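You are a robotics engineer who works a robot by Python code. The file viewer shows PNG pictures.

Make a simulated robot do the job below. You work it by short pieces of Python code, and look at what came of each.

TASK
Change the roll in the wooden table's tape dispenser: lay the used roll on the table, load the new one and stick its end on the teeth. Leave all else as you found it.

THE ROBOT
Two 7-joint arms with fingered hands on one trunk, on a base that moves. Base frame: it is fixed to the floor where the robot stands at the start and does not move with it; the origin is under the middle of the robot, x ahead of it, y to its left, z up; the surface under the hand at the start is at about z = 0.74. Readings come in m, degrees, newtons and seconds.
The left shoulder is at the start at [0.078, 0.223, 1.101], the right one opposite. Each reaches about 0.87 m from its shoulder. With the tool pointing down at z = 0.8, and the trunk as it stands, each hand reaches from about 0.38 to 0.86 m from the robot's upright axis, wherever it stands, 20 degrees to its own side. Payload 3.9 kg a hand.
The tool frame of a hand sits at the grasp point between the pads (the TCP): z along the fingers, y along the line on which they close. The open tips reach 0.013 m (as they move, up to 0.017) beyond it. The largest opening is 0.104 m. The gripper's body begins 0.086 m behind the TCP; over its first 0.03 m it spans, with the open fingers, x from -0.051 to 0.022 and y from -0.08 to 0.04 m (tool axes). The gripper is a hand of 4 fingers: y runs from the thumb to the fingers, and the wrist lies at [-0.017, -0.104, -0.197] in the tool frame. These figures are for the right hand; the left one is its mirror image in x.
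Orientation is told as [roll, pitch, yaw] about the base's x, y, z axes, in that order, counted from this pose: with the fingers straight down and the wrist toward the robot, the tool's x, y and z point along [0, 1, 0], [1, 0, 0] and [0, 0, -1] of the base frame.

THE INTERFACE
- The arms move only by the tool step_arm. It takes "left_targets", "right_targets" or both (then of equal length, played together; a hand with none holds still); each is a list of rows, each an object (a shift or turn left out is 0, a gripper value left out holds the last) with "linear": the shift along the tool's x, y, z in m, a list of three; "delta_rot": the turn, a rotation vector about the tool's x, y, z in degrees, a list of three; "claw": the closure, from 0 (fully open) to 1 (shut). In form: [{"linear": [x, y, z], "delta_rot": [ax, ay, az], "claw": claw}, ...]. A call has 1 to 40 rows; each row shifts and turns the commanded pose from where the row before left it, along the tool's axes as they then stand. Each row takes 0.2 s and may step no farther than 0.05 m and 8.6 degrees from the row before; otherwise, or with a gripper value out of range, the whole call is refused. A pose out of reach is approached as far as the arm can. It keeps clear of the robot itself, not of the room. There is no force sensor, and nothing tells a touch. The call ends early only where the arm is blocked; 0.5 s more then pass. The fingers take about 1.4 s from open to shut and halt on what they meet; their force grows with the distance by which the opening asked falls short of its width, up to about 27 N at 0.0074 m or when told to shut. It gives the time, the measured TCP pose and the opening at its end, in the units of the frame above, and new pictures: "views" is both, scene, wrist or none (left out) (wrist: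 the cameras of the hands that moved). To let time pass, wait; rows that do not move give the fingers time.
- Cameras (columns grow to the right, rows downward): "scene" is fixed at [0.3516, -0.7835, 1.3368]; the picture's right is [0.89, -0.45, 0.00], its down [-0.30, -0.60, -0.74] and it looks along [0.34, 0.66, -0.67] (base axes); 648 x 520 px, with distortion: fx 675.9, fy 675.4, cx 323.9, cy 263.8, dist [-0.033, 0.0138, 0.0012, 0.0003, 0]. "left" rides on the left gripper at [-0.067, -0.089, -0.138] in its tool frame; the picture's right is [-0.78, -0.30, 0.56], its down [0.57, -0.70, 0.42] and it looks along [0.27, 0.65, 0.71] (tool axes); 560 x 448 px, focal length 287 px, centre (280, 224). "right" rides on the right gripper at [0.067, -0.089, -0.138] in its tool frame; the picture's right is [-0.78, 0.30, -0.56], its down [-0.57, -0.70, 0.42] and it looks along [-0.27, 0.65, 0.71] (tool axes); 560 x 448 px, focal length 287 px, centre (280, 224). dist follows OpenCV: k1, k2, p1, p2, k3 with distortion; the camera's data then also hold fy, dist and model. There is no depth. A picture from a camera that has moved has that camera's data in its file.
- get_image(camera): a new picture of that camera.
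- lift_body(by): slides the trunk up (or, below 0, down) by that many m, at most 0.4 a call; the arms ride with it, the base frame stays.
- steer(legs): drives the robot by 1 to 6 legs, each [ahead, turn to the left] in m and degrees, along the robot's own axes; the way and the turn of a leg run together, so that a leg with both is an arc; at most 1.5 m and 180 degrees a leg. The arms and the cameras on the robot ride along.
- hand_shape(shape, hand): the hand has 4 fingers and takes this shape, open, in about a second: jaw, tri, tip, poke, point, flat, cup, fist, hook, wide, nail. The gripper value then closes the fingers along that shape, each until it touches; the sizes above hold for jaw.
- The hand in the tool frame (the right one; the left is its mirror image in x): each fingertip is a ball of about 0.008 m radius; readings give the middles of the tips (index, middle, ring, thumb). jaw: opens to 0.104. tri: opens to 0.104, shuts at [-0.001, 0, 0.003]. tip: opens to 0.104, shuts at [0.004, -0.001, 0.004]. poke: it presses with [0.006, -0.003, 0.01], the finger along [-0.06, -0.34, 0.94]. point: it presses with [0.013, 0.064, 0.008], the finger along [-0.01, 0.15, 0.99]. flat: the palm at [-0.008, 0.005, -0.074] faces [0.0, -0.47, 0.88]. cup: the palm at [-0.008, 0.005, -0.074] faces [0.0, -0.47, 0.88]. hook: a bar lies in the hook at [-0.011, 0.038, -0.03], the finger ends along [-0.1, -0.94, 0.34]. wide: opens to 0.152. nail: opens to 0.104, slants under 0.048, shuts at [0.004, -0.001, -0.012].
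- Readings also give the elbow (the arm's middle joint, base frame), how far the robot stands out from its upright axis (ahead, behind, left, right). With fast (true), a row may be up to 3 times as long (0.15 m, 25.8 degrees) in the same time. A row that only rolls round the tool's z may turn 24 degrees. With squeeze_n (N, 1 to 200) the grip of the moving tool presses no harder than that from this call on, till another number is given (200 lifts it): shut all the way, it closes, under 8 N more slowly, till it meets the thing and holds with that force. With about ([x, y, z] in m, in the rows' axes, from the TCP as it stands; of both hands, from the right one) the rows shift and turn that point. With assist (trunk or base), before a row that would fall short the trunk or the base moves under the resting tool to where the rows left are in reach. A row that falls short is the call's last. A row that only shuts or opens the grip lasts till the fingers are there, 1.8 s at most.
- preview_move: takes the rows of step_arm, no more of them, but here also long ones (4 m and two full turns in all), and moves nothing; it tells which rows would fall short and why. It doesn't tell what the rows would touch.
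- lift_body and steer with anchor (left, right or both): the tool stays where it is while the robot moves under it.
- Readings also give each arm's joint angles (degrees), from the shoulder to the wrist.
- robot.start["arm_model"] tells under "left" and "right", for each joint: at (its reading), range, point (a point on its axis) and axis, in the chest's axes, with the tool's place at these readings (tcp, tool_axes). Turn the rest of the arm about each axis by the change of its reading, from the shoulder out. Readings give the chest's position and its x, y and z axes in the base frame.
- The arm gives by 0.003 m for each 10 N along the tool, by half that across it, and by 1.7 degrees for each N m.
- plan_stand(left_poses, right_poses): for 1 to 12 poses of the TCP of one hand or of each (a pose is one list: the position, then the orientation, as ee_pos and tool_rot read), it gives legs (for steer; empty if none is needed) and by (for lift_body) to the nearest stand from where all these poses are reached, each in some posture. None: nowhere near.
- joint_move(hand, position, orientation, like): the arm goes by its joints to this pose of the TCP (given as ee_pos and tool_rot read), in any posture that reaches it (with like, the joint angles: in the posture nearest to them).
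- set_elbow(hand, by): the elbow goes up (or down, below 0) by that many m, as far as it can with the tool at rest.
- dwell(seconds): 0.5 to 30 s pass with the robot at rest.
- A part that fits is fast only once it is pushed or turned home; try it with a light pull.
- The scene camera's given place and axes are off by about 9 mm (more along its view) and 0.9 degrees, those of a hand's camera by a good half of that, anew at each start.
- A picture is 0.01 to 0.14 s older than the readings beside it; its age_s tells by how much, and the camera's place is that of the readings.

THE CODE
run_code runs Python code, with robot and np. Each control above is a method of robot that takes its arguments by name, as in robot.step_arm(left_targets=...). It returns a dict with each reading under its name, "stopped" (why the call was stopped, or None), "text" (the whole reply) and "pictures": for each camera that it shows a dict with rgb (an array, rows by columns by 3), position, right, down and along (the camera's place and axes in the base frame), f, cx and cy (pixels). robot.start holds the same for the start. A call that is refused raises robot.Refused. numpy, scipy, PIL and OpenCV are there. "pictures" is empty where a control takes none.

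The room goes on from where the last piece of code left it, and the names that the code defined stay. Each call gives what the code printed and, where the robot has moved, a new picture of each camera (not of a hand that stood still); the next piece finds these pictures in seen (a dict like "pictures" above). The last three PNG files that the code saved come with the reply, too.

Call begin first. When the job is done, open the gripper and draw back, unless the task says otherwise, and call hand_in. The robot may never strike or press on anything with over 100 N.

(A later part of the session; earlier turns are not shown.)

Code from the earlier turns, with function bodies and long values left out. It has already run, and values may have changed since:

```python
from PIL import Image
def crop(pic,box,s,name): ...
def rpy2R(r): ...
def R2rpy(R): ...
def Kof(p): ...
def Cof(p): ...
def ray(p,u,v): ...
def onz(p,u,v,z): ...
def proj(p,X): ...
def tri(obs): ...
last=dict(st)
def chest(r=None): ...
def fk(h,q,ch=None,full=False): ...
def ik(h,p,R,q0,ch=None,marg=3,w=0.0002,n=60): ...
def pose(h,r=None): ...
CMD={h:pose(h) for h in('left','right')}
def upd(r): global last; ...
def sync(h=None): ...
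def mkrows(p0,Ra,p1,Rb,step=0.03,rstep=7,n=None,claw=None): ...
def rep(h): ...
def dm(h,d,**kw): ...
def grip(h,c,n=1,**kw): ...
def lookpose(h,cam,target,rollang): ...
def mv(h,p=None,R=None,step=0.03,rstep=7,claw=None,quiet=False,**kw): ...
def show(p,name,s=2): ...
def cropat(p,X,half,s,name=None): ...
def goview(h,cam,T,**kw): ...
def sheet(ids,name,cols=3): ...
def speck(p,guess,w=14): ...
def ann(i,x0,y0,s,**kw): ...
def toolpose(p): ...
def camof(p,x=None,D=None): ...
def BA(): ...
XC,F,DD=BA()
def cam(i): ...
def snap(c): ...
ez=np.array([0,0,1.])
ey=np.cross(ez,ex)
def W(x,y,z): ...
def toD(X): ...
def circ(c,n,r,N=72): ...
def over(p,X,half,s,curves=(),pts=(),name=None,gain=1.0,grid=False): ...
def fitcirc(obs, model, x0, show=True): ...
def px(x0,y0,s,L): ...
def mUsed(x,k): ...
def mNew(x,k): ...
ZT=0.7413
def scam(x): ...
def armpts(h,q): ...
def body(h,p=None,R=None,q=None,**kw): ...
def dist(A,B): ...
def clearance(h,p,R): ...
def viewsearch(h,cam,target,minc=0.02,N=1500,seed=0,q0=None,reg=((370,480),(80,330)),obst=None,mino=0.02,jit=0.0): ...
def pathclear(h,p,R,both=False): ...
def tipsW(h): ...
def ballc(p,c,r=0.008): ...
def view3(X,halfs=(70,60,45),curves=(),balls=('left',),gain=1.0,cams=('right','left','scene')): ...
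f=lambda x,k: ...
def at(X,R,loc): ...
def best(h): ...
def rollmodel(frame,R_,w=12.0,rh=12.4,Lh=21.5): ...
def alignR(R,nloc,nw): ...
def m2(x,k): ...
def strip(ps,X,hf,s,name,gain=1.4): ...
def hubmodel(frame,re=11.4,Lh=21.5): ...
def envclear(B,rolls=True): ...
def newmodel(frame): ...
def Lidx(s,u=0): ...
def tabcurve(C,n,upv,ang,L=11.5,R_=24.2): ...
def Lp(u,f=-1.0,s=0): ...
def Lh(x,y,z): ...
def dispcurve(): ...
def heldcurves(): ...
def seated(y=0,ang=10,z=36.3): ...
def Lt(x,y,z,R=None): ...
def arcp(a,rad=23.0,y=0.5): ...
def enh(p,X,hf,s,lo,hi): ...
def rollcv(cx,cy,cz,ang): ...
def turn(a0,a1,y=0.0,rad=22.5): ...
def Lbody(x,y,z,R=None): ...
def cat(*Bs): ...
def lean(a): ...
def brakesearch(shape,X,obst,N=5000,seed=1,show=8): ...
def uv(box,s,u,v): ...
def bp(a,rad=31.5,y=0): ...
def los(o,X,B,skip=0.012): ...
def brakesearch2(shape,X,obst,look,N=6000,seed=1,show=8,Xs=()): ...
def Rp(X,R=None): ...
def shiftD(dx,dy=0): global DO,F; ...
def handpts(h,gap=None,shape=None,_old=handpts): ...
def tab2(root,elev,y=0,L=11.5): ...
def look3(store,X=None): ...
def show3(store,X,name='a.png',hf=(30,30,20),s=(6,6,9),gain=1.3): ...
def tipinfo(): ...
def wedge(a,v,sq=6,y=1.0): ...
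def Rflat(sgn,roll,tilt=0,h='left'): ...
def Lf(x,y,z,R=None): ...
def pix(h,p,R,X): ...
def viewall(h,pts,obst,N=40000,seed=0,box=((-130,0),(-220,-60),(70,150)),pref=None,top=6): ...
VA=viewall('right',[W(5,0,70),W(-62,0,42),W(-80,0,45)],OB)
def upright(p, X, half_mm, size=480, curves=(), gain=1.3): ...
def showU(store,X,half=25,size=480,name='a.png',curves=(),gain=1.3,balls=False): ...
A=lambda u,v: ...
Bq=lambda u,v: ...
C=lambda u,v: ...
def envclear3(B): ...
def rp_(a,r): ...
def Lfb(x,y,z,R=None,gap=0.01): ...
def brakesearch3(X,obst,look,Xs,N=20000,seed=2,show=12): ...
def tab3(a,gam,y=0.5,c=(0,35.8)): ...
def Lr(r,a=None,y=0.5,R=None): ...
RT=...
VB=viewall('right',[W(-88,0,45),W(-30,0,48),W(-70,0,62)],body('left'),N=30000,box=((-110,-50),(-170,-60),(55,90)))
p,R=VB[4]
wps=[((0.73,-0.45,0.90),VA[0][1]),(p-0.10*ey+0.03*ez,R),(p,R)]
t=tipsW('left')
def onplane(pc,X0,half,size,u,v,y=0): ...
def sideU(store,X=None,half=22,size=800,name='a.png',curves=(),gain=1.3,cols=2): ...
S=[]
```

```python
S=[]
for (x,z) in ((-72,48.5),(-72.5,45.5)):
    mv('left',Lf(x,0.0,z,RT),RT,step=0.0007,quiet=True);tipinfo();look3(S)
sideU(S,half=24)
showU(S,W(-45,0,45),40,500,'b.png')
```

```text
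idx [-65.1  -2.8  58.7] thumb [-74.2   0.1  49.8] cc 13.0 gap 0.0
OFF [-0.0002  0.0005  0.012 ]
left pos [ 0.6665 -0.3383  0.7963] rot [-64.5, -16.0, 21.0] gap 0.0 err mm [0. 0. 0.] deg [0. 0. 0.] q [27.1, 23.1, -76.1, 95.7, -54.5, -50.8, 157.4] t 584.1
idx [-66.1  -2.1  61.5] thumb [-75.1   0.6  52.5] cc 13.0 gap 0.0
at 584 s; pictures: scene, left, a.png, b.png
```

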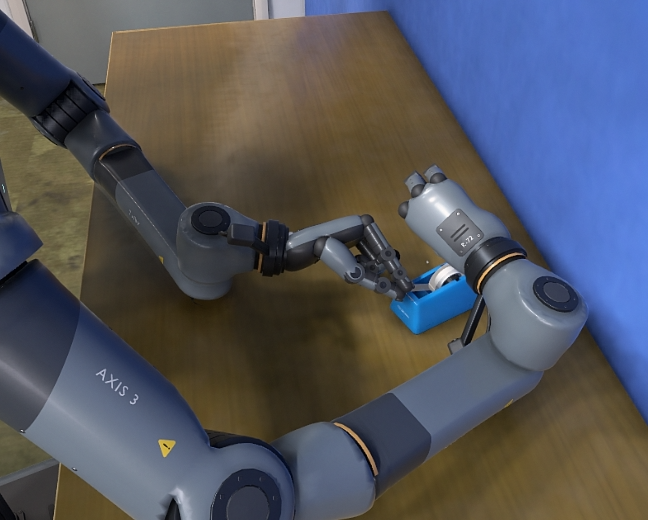

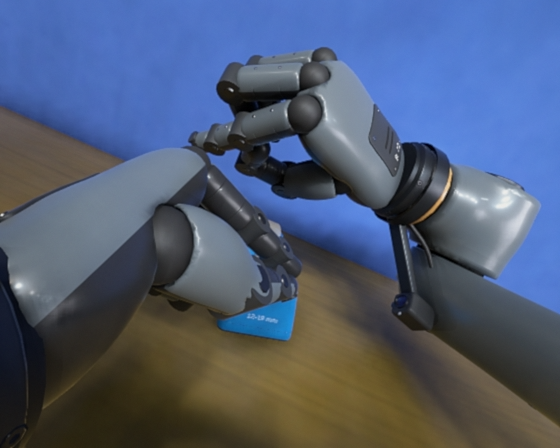

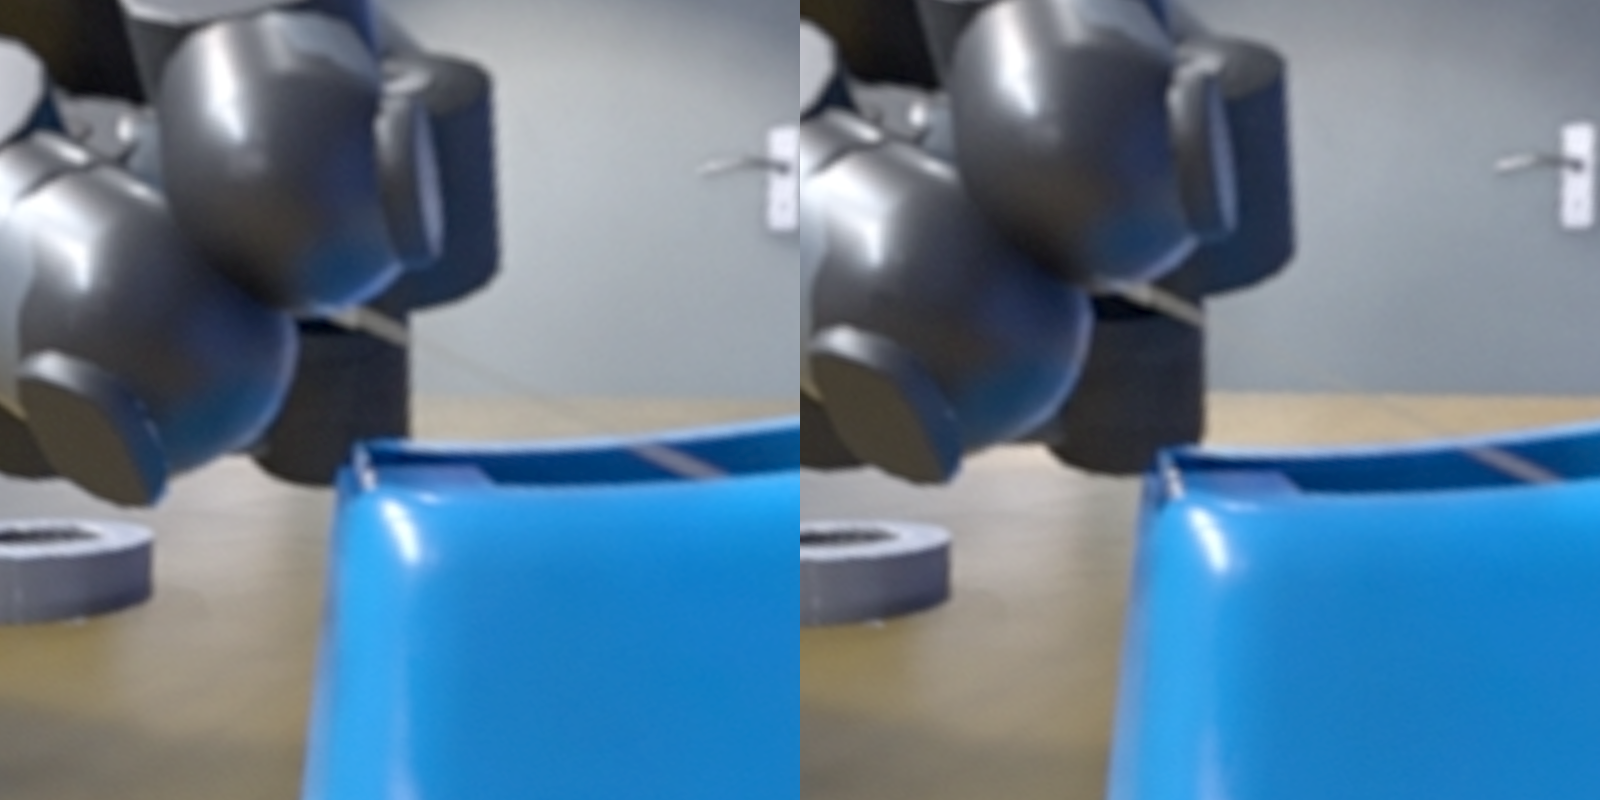

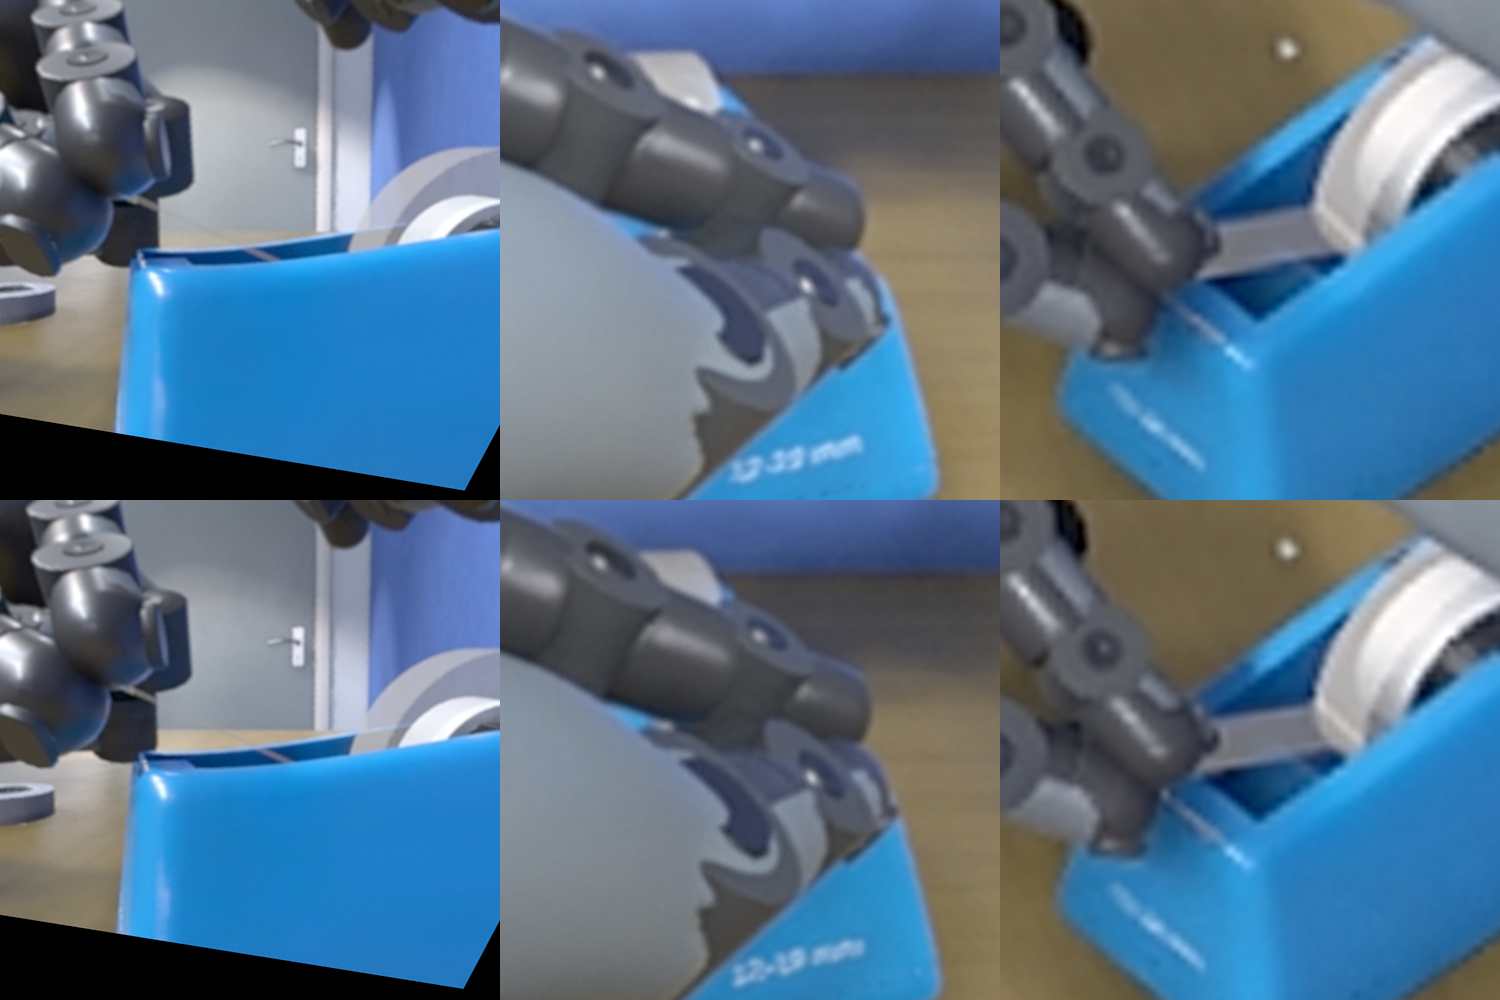

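```python
print(last['text'])
A=armpts('left',last['left_joint angles']);print('arm low',((A[0][:,2]-A[1]-ZT)*1e3).round(0), A[1])
CMD['left']=(Lf(-72.5,0,45.5,RT),RT)
RT=Rflat(1,56,37)
mv('left',Lf(-71,0.0,54,RT),RT,step=0.002,rstep=1);tipinfo();rep('right')
S=[];look3(S);sideU(S,half=24,cols=1)
```

```text
time_s: 584.1
left_ee_pos: [0.6665, -0.3383, 0.7963]
left_tool_rot: [-64.5, -16.0, 21.0]
left_finger_gap: 0.0
left_shape: tip
left_fingertips: [[-0.007, 0.0045, 0.0052], [0.011, -0.0033, -0.0553], [0.03, -0.0049, -0.0629], [0.001, -0.0056, 0.0033]]
left_joint angles: [27.1, 23.1, -76.1, 95.7, -54.5, -50.8, 157.4]
left_elbow: [0.3988, 0.1193, 0.86]
right_ee_pos: [0.7376, -0.2687, 0.8503]
right_tool_rot: [-62.7, -39.8, 135.3]
right_finger_gap: 0.0
right_shape: poke
right_fingertips: [[0.0068, -0.0003, 0.0033], [-0.0114, -0.0027, -0.0458], [-0.0297, -0.0075, -0.0538], [0.0071, -0.0047, -0.0405]]
right_joint angles: [22.2, 33.8, -24.9, 68.9, -41.0, 77.7, 35.0]
right_elbow: [0.3874, -0.542, 0.8831]
left joints allow a turn about the tool's z of: [230.0, -90.0]
trunk travel left (down, up): [-0.554, 0.386]
robot x, y, heading: [0.1797, -0.1792, -0.2]
stands out: [0.591, 0.235, 0.362, 0.439]
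chest position: [0.1783, -0.1771, 1.102]
chest axes: [[1.0, -0.003, 0.0024], [0.003, 1.0, -0.001], [-0.0024, 0.0011, 1.0]]
arm low [74. 71. 67. 63. 59. 55. 52. 48. 41. 32.] [0.045 0.045 0.045 0.045 0.045 0.045 0.045 0.045 0.052 0.052]
left pos [ 0.6675 -0.3374  0.7936] rot [-62.5, -12.4, 20.1] gap 0.0 err mm [-0.7  1.3  0.9] deg [ 0.1  0.4 -0.4] q [26.8, 23.8, -75.5, 98.5, -48.2, -50.9, 153.0] t 585.4
idx [-64.7  -1.4  58.3] thumb [-74.4   1.5  50. ] cc 13.0 gap 0.0
right pos [ 0.7391 -0.2701  0.8496] rot [-62.5, -40.1, 135.0] gap 0.0 err mm [-0.3  0.5 -1.9] deg [-0.1  0.2 -0.3] q [22.2, 33.9, -24.8, 69.2, -41.0, 77.6, 35.2] t 585.4
at 585 s; pictures: scene, left, a.png
```

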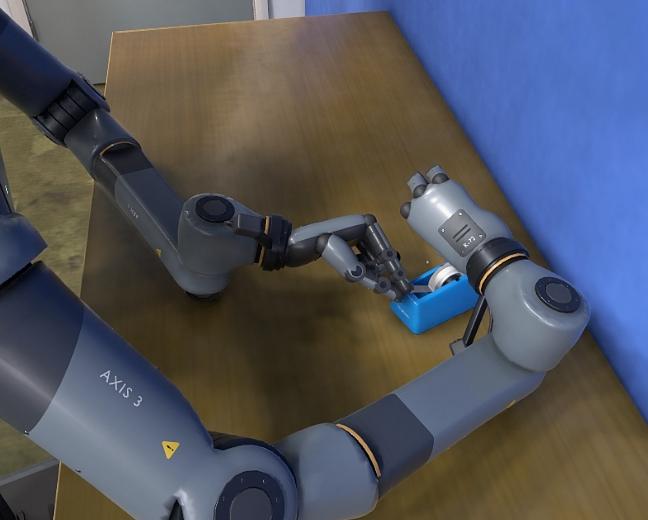

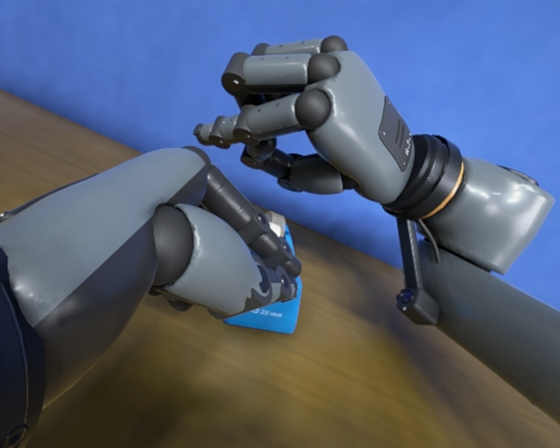

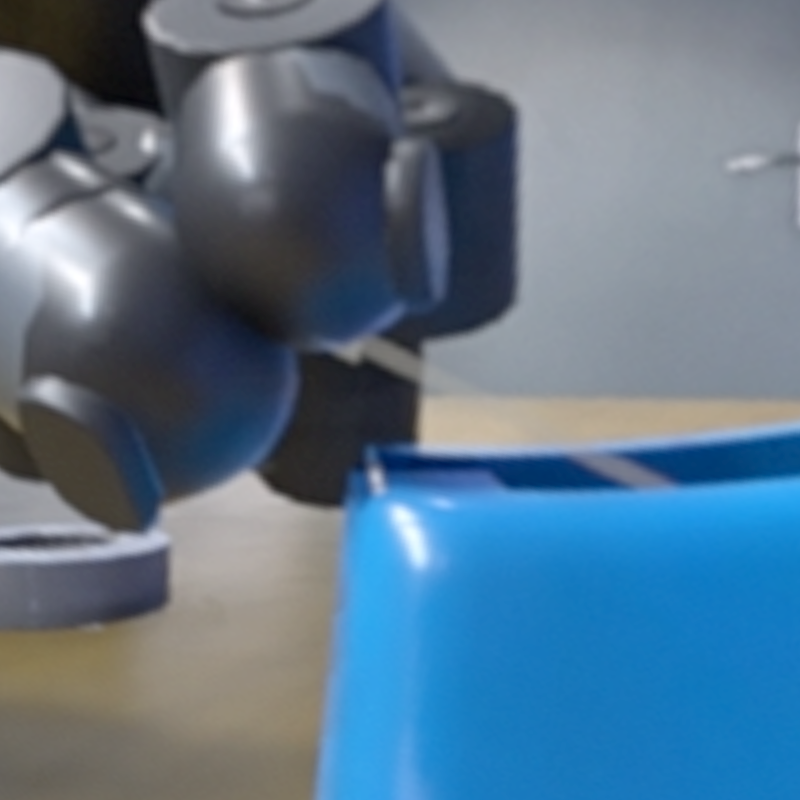

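```python
def wristinfo(h,q):
    a,B,pts,axs=fk(h,q,None,True);wc=a+B@np.array([0.017 if h=='left' else -0.017,-0.104,-0.197])
    return wc.round(3),round((wc[2]-ZT)*1e3),axs[5].round(2)
print('contact',wristinfo('left',[27.1, 23.1, -76.1, 95.7, -54.5, -50.8, 157.4]))
print('now',wristinfo('left',last['left_joint angles']))
print('right now',wristinfo('right',last['right_joint angles']))
q0=last['left_joint angles']
for roll in (56,50):
  for tilt in (34,30,26,22):
    R=Rflat(1,roll,tilt);p=Lf(-72,0,42,R);q,e=ik('left',p,R,q0)
    print(roll,tilt,wristinfo('left',q),q.round(0))
print(pix('right',*pose('right'),np.array([0.608,-0.165,0.7533])))
Image.fromarray(upright(S[0][0],np.array([0.608,-0.165,0.748]),60,500,[circ(np.array([0.608,-0.165,0.7533]),ez,0.024)],1.3)).save('a.png')
```

```text
contact (array([ 0.491, -0.209,  0.834]), 93, array([-0.11,  0.16, -0.98]))
now (array([ 0.493, -0.206,  0.846]), 105, array([-0.21,  0.11, -0.97]))
right now (array([ 0.726, -0.492,  0.865]), 124, array([ 0.2 , -0.1 ,  0.97]))
56 34 (array([ 0.495, -0.209,  0.839]), 98, array([-0.25,  0.11, -0.96])) [ 26.  23. -76.  97. -47. -50. 154.]
56 30 (array([ 0.5  , -0.208,  0.85 ]), 109, array([-0.33,  0.05, -0.94])) [ 27.  23. -75.  99. -40. -51. 151.]
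56 26 (array([ 0.505, -0.208,  0.861]), 120, array([-0.42,  0.01, -0.91])) [ 28.  23. -75. 101. -34. -52. 148.]
56 22 (array([ 0.511, -0.207,  0.871]), 130, array([-0.49, -0.02, -0.87])) [ 29.  24. -75. 103. -28. -54. 146.]
50 34 (array([ 0.488, -0.224,  0.852]), 110, array([-0.31,  0.05, -0.95])) [ 27.  20. -76.  98. -43. -58. 146.]
50 30 (array([ 0.494, -0.224,  0.863]), 122, array([-0.39,  0.01, -0.92])) [ 27.  21. -76. 100. -37. -59. 144.]
50 26 (array([ 0.5  , -0.223,  0.874]), 133, array([-0.46, -0.03, -0.89])) [ 28.  21. -75. 102. -31. -60. 142.]
50 22 (array([ 0.506, -0.223,  0.885]), 144, array([-0.53, -0.06, -0.85])) [ 29.  21. -75. 103. -25. -61. 140.]
[ 87. 120.]
at 585 s; pictures: a.png
```

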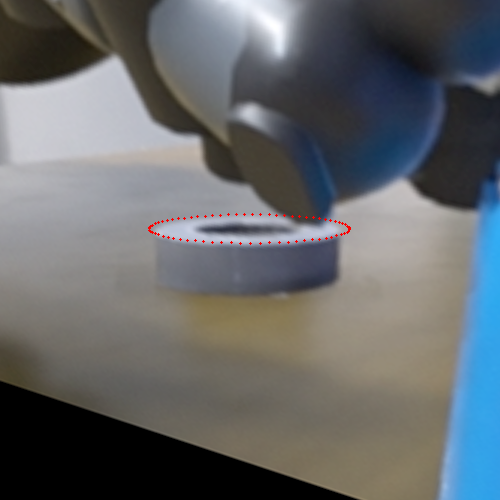

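```python
S=[]
RT=Rflat(1,56,27)
mv('left',Lf(-71,0.0,54,RT),RT,step=0.001,rstep=1.2);tipinfo();look3(S)
mv('left',Lf(-71,0.0,50,RT),RT,step=0.0007);tipinfo();look3(S)
print(wristinfo('left',last['left_joint angles']))
sideU(S,half=24)
```

```text
left pos [ 0.6674 -0.3365  0.7905] rot [-59.7, -3.0, 19.9] gap 0.0 err mm [-0.5  2.2 -2. ] deg [ 0.3  0.2 -0.2] q [27.9, 23.9, -74.4, 103.0, -33.2, -53.2, 146.4] t 587.5
idx [-64.8   0.3  54.6] thumb [-76.1   3.   46.3] cc 14.3 gap 0.0
left pos [ 0.6671 -0.3377  0.7886] rot [-59.7, -3.1, 19.9] gap 0.0 err mm [-0.8  1.   0.1] deg [ 0.3  0.1 -0.2] q [27.6, 23.7, -74.4, 102.3, -33.9, -52.7, 146.8] t 588.9
idx [-65.2  -0.9  52.7] thumb [-76.5   2.8  44.7] cc 14.3 gap 0.0
(array([ 0.504, -0.206,  0.868]), 127, array([-0.41, -0.  , -0.91]))
at 589 s; pictures: scene, left, a.png
```

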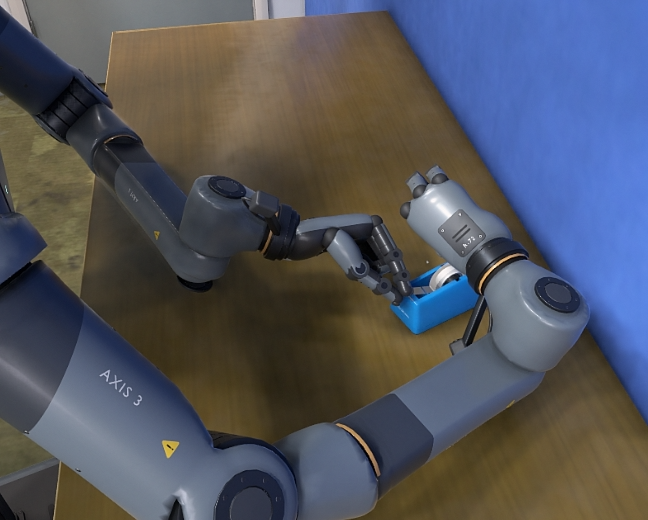

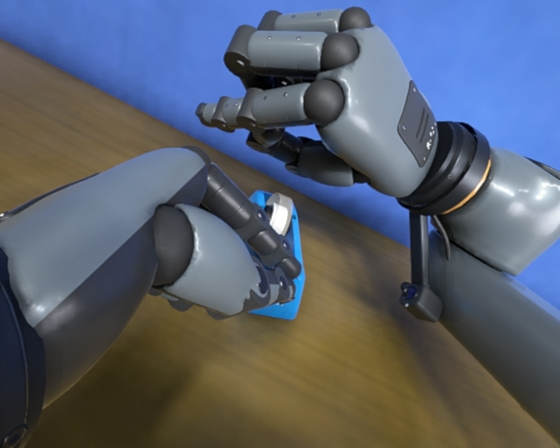

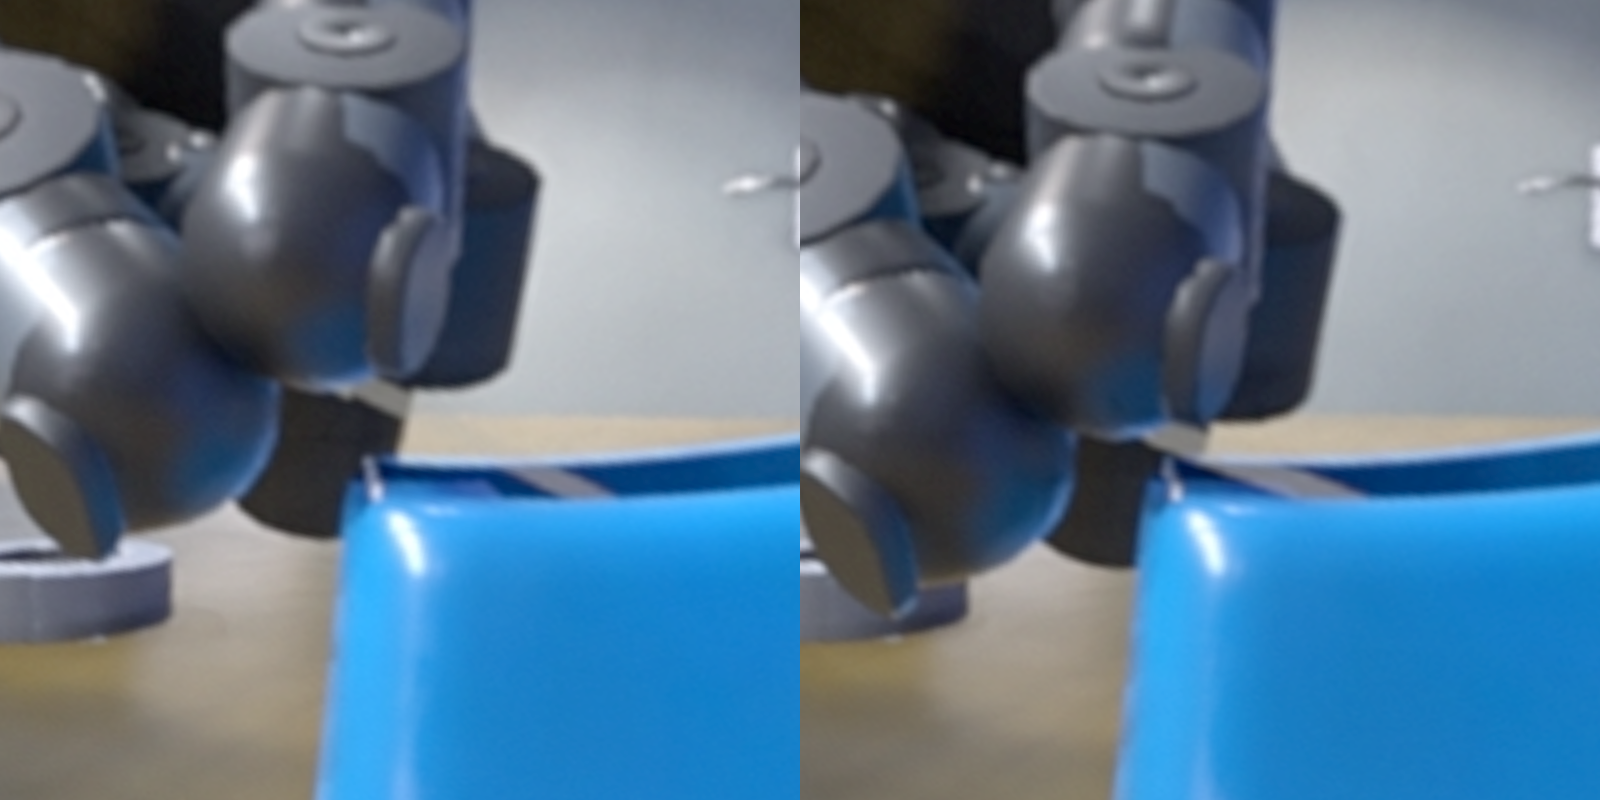

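```python
S=[]
for z in (48.5,47):
    mv('left',Lf(-71,0.0,z,RT),RT,step=0.0005);tipinfo();look3(S)
sideU(S,half=20)
showU(S,W(-45,0,45),36,500,'b.png')
```

```text
left pos [ 0.6673 -0.3376  0.7884] rot [-59.7, -3.1, 19.9] gap 0.0 err mm [-0.6  1.1  1.4] deg [ 0.3  0.1 -0.2] q [27.6, 23.7, -74.4, 102.3, -33.9, -52.6, 146.8] t 589.6
idx [-65.   -0.8  52.5] thumb [-76.3   2.8  44.5] cc 14.3 gap 0.0
left pos [ 0.6674 -0.3377  0.7874] rot [-59.9, -3.2, 19.9] gap 0.0 err mm [-0.5  1.   1.9] deg [ 0.2 -0.  -0.3] q [27.5, 23.7, -74.4, 102.1, -34.1, -52.5, 146.9] t 590.3
idx [-64.9  -0.9  51.5] thumb [-76.2   2.7  43.5] cc 14.3 gap 0.0
at 590 s; pictures: scene, a.png, b.png
```

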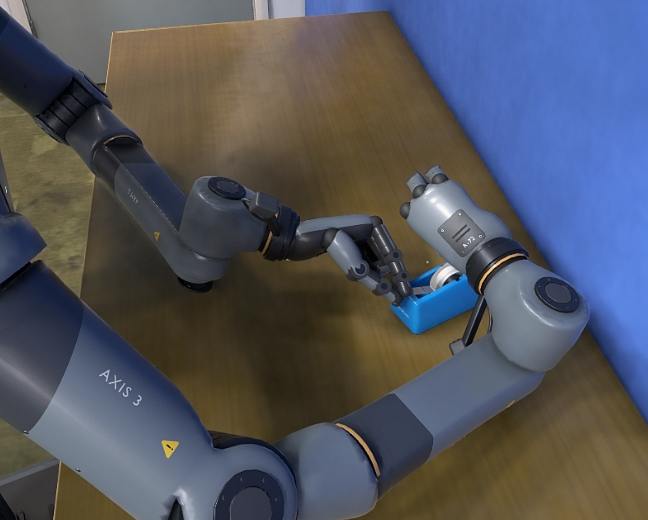

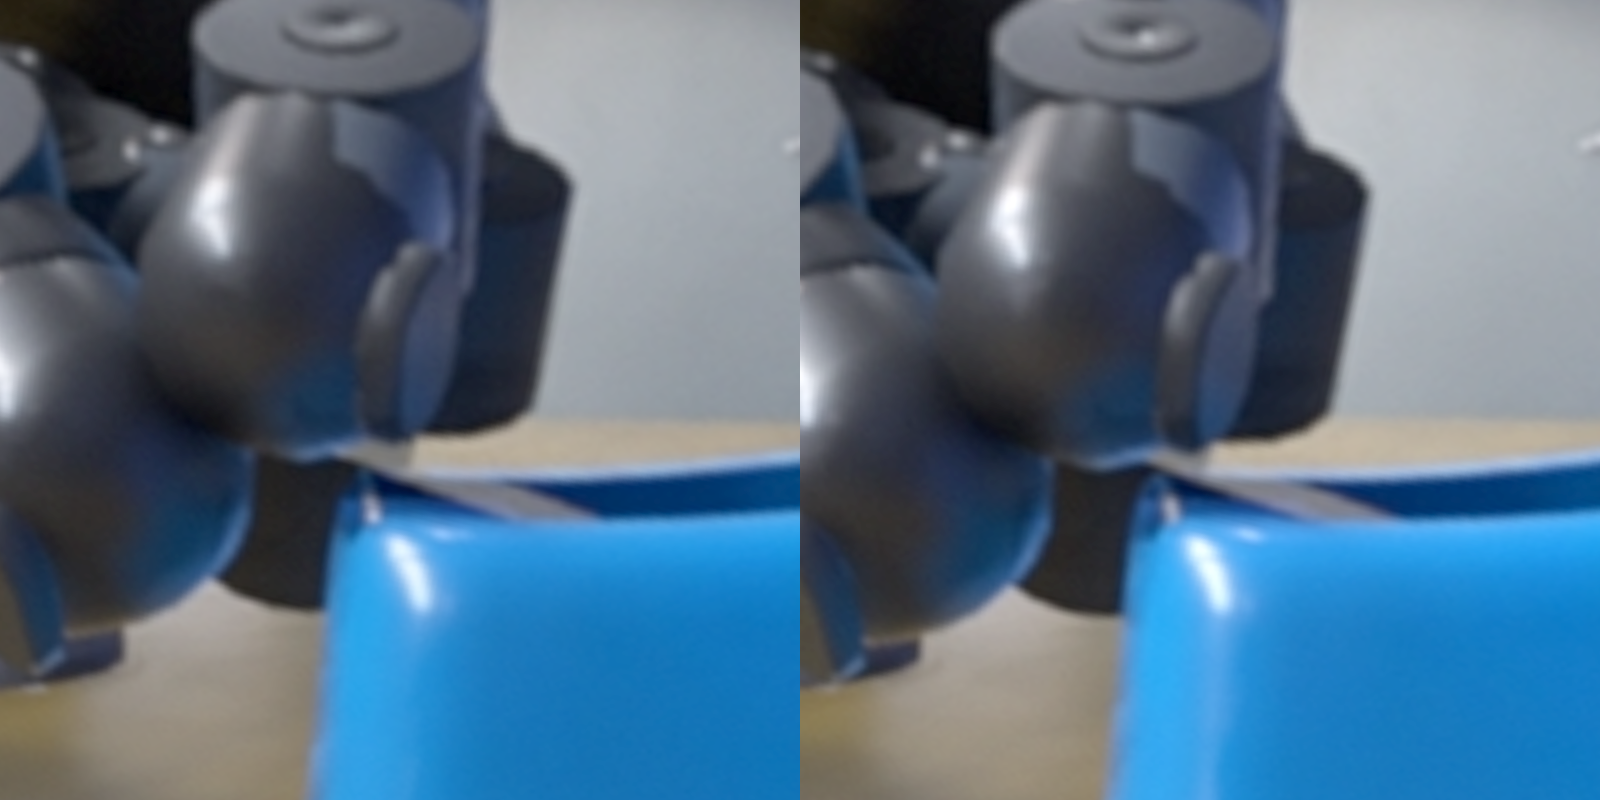

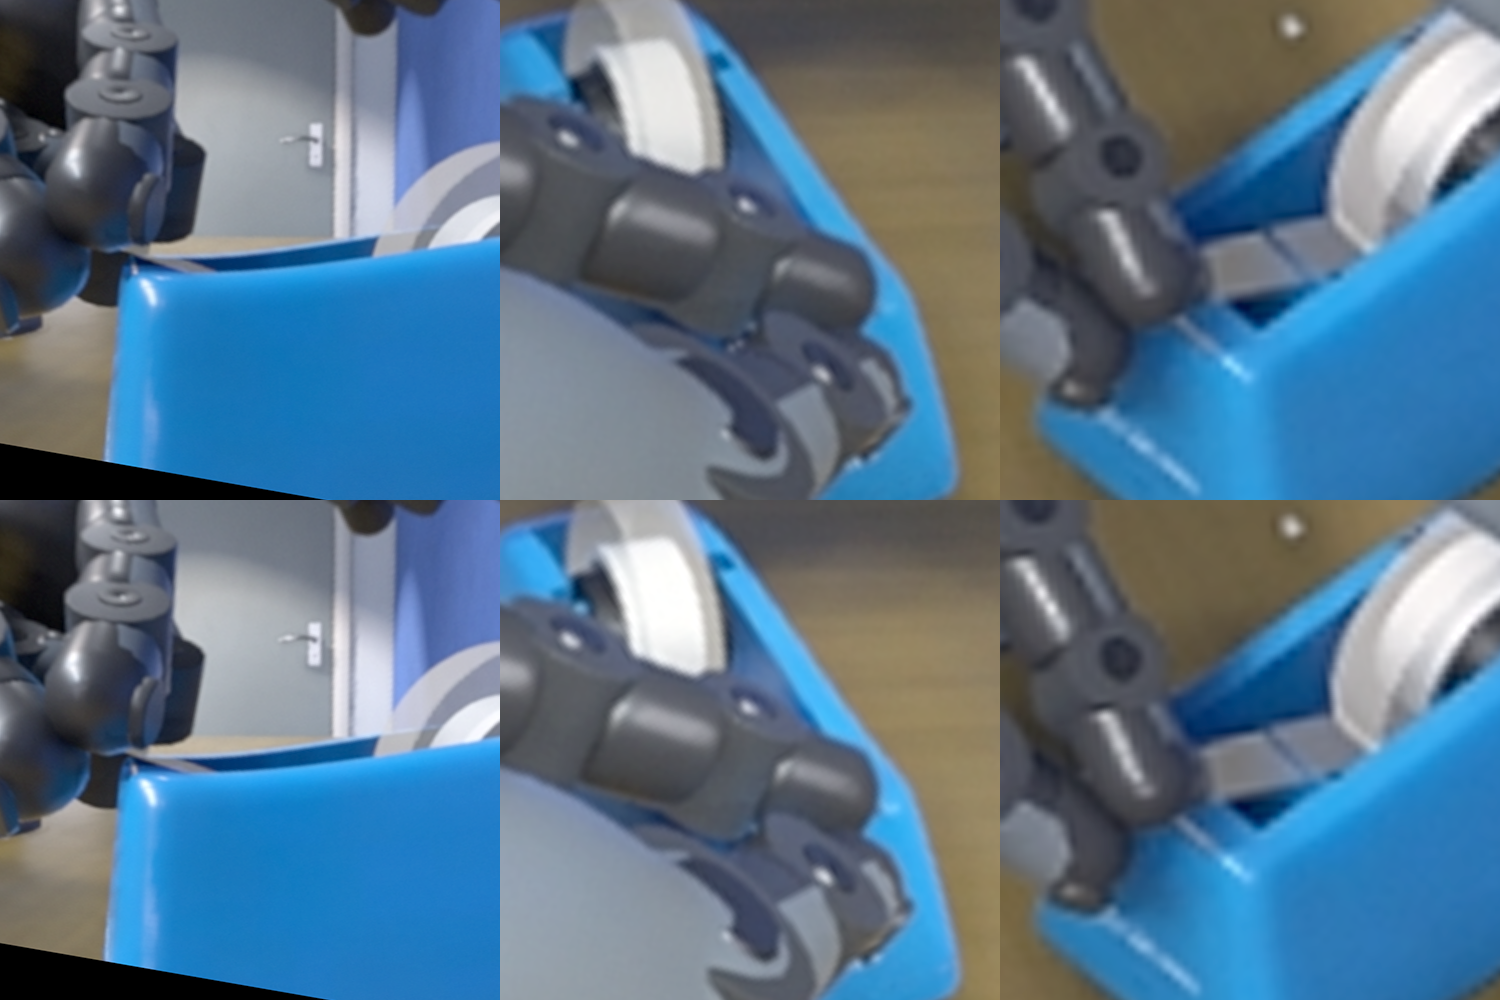

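```python
S=S[-1:]
for z in (45.5,):
    mv('left',Lf(-71,0.0,z,RT),RT,step=0.0005);tipinfo()
    upd(robot.dwell(seconds=1.0));tipinfo();look3(S)
sideU(S,X=W(-61,0,44),half=13)
showU(S,W(-45,0,45),36,500,'b.png')
```

```text
left pos [ 0.6672 -0.3378  0.787 ] rot [-59.8, -3.3, 20.0] gap 0.0 err mm [-0.7  0.9  3. ] deg [ 0.3 -0.1 -0.1] q [27.4, 23.7, -74.3, 102.0, -34.4, -52.3, 147.1] t 591.0
idx [-65.1  -1.   51.1] thumb [-76.4   2.6  43.1] cc 14.3 gap 0.0
idx [-65.  -1.  51.] thumb [-76.3   2.6  43. ] cc 14.3 gap 0.0
at 592 s; pictures: scene, a.png, b.png
```

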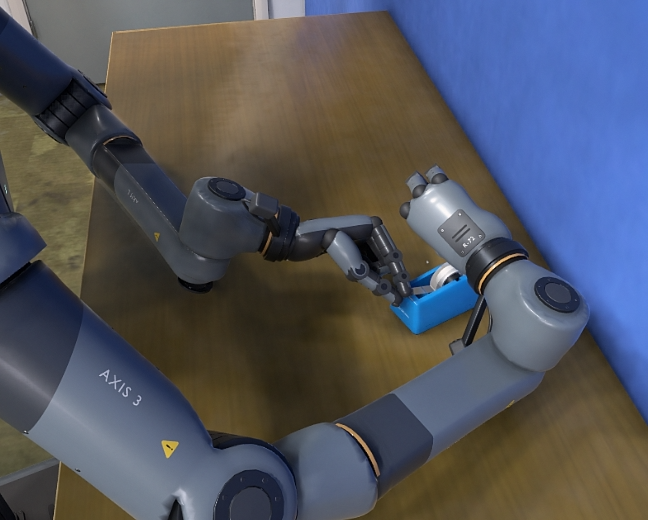

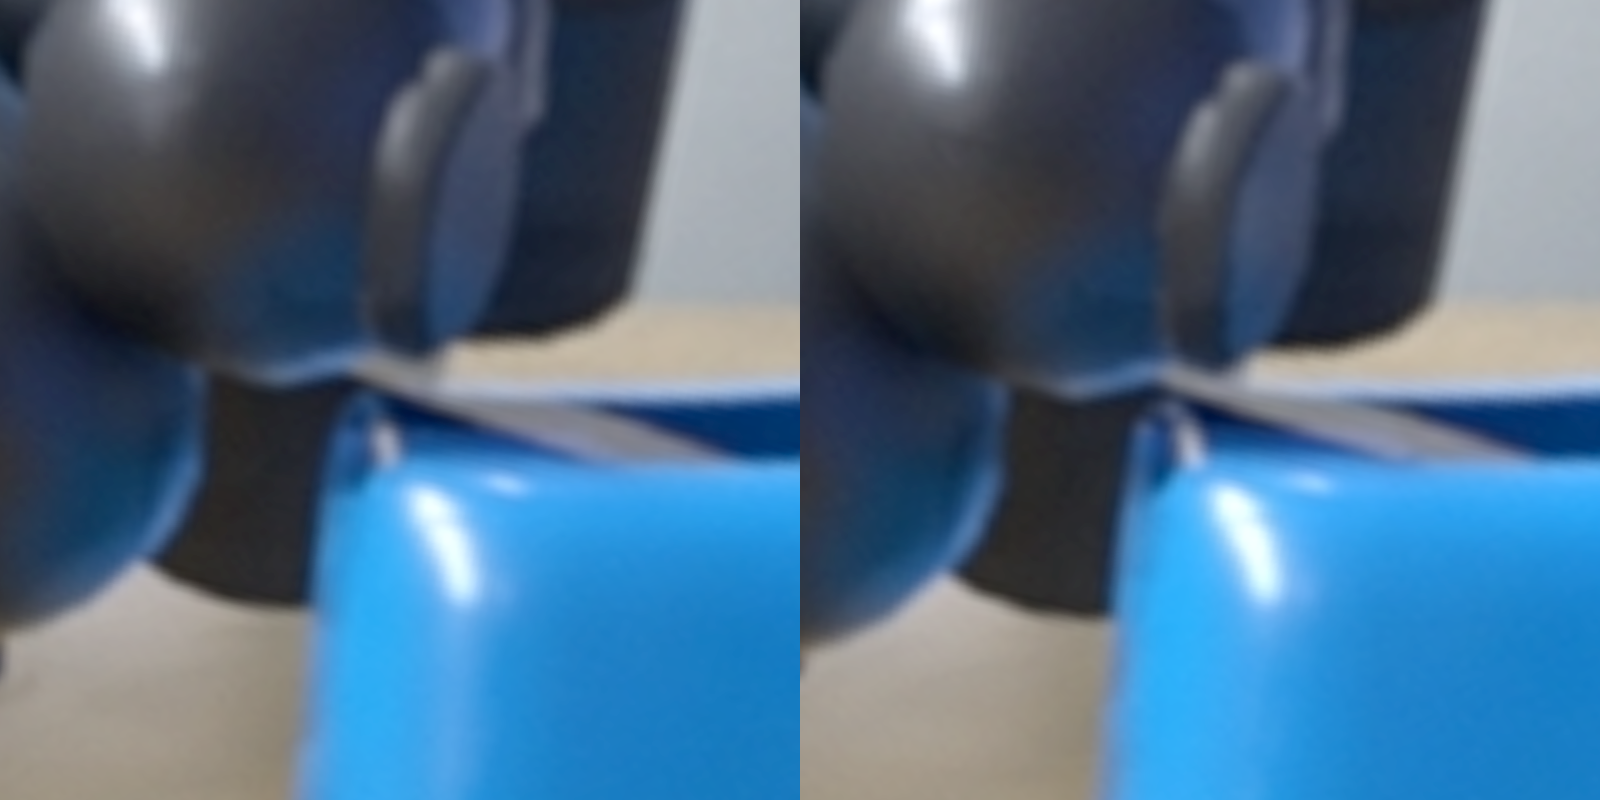

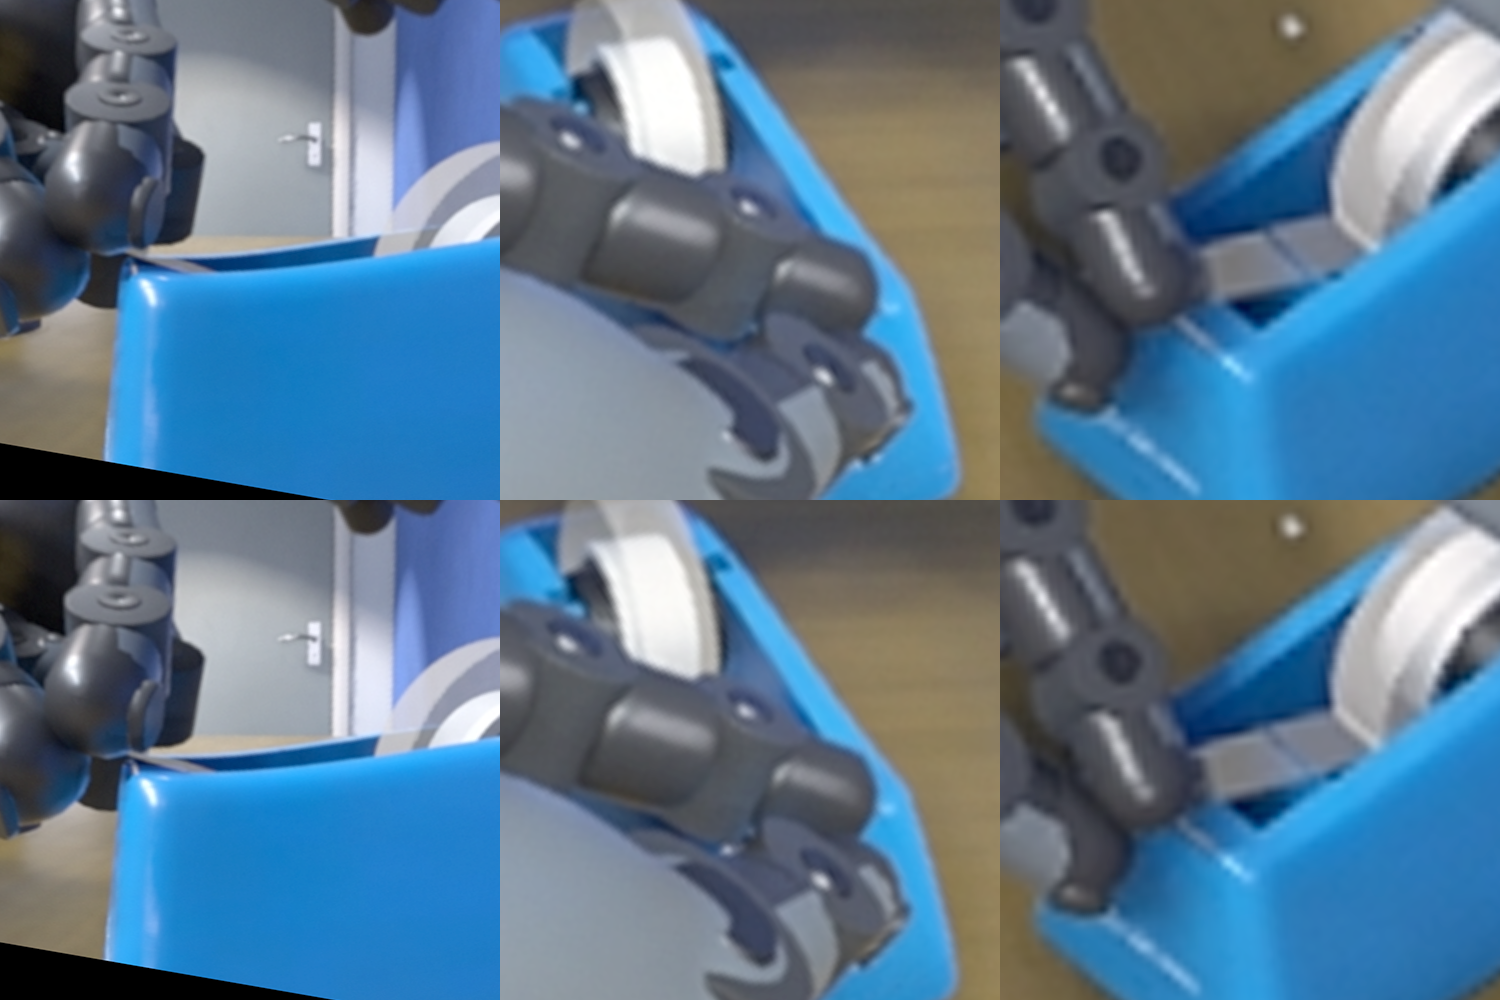

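```python
S=[]
for z in (51,54):
    mv('left',Lf(-71,0.0,z,RT),RT,step=0.001);tipinfo();look3(S)
sideU(S,X=W(-58,0,46),half=18)
```

```text
left pos [ 0.6668 -0.337   0.7901] rot [-59.6, -3.0, 19.9] gap 0.0 err mm [-1.1  1.7  0.6] deg [ 0.4  0.3 -0.2] q [28.2, 24.1, -74.7, 102.8, -33.2, -53.2, 146.9] t 593.5
idx [-65.4  -0.2  54.2] thumb [-76.7   3.5  46.2] cc 14.3 gap 0.0
left pos [ 0.667  -0.3364  0.7929] rot [-59.7, -3.1, 19.9] gap 0.0 err mm [-0.9  2.3  0.4] deg [ 0.3  0.1 -0.2] q [28.2, 24.2, -74.6, 103.3, -32.9, -53.5, 146.5] t 594.3
idx [-65.2   0.4  57. ] thumb [-76.5   4.1  49. ] cc 14.3 gap 0.0
at 594 s; pictures: scene, left, a.png
```

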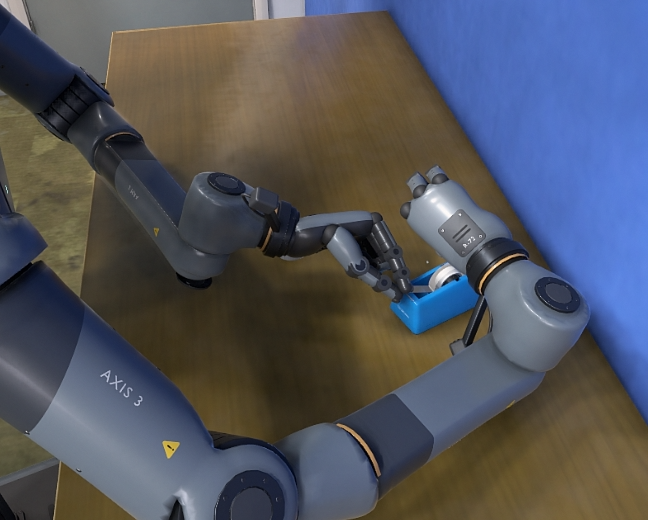

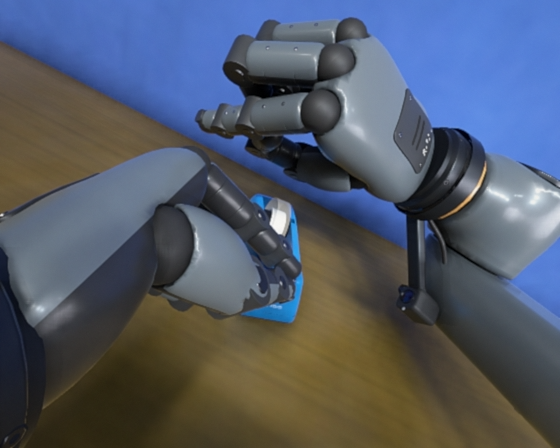

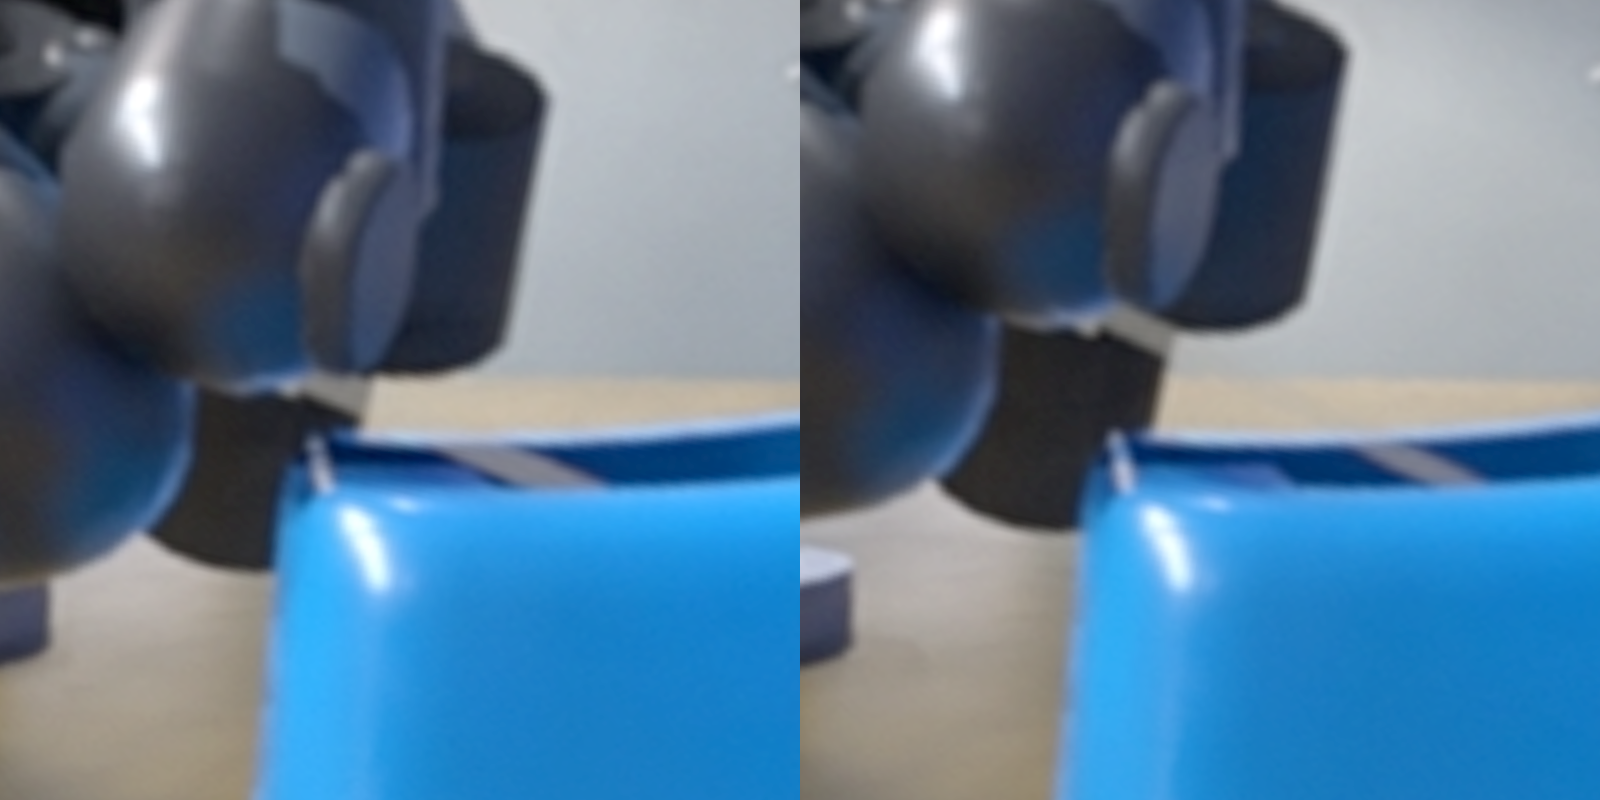

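```python
S=[]
for (x,z) in ((-79,54),(-79,50),(-79,47.5),(-79,45)):
    mv('left',Lf(x,-0.5,z,RT),RT,step=0.0008);tipinfo();look3(S)
print(wristinfo('left',last['left_joint angles']))
sideU(S,X=W(-60,0,45),half=20,size=700)
showU(S[-2:],W(-45,0,45),36,500,'b.png')
```

```text
left pos [ 0.6602 -0.338   0.7942] rot [-59.7, -3.1, 20.0] gap 0.0 err mm [0.2 1.9 1.7] deg [ 0.3  0.1 -0.1] q [27.5, 24.0, -74.9, 104.1, -33.6, -54.2, 146.3] t 596.8
idx [-72.1  -0.6  58.3] thumb [-83.4   3.   50.3] cc 14.3 gap 0.0
left pos [ 0.6589 -0.3388  0.7895] rot [-59.7, -3.1, 20.0] gap 0.0 err mm [-1.1  1.1  1. ] deg [ 0.3  0.1 -0.1] q [27.3, 23.8, -75.0, 103.4, -34.2, -53.8, 146.7] t 597.9
idx [-73.4  -1.3  53.6] thumb [-84.7   2.4  45.6] cc 14.3 gap 0.0
left pos [ 0.6592 -0.3385  0.7884] rot [-59.8, -3.1, 19.9] gap 0.0 err mm [-0.8  1.4  2.4] deg [ 0.3  0.1 -0.2] q [27.1, 23.8, -75.0, 103.1, -34.5, -53.4, 146.9] t 598.9
idx [-73.1  -1.   52.5] thumb [-84.4   2.6  44.5] cc 14.3 gap 0.0
left pos [ 0.6597 -0.3378  0.7883] rot [-59.9, -3.1, 19.8] gap 0.0 err mm [-0.3  2.1  4.8] deg [ 0.2  0.1 -0.4] q [27.0, 23.7, -75.0, 102.8, -35.0, -53.2, 147.2] t 599.8
idx [-72.6  -0.3  52.4] thumb [-83.9   3.3  44.4] cc 14.3 gap 0.0
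(array([ 0.497, -0.206,  0.866]), 125, array([-0.41,  0.  , -0.91]))
at 600 s; pictures: scene, left, a.png, b.png
```

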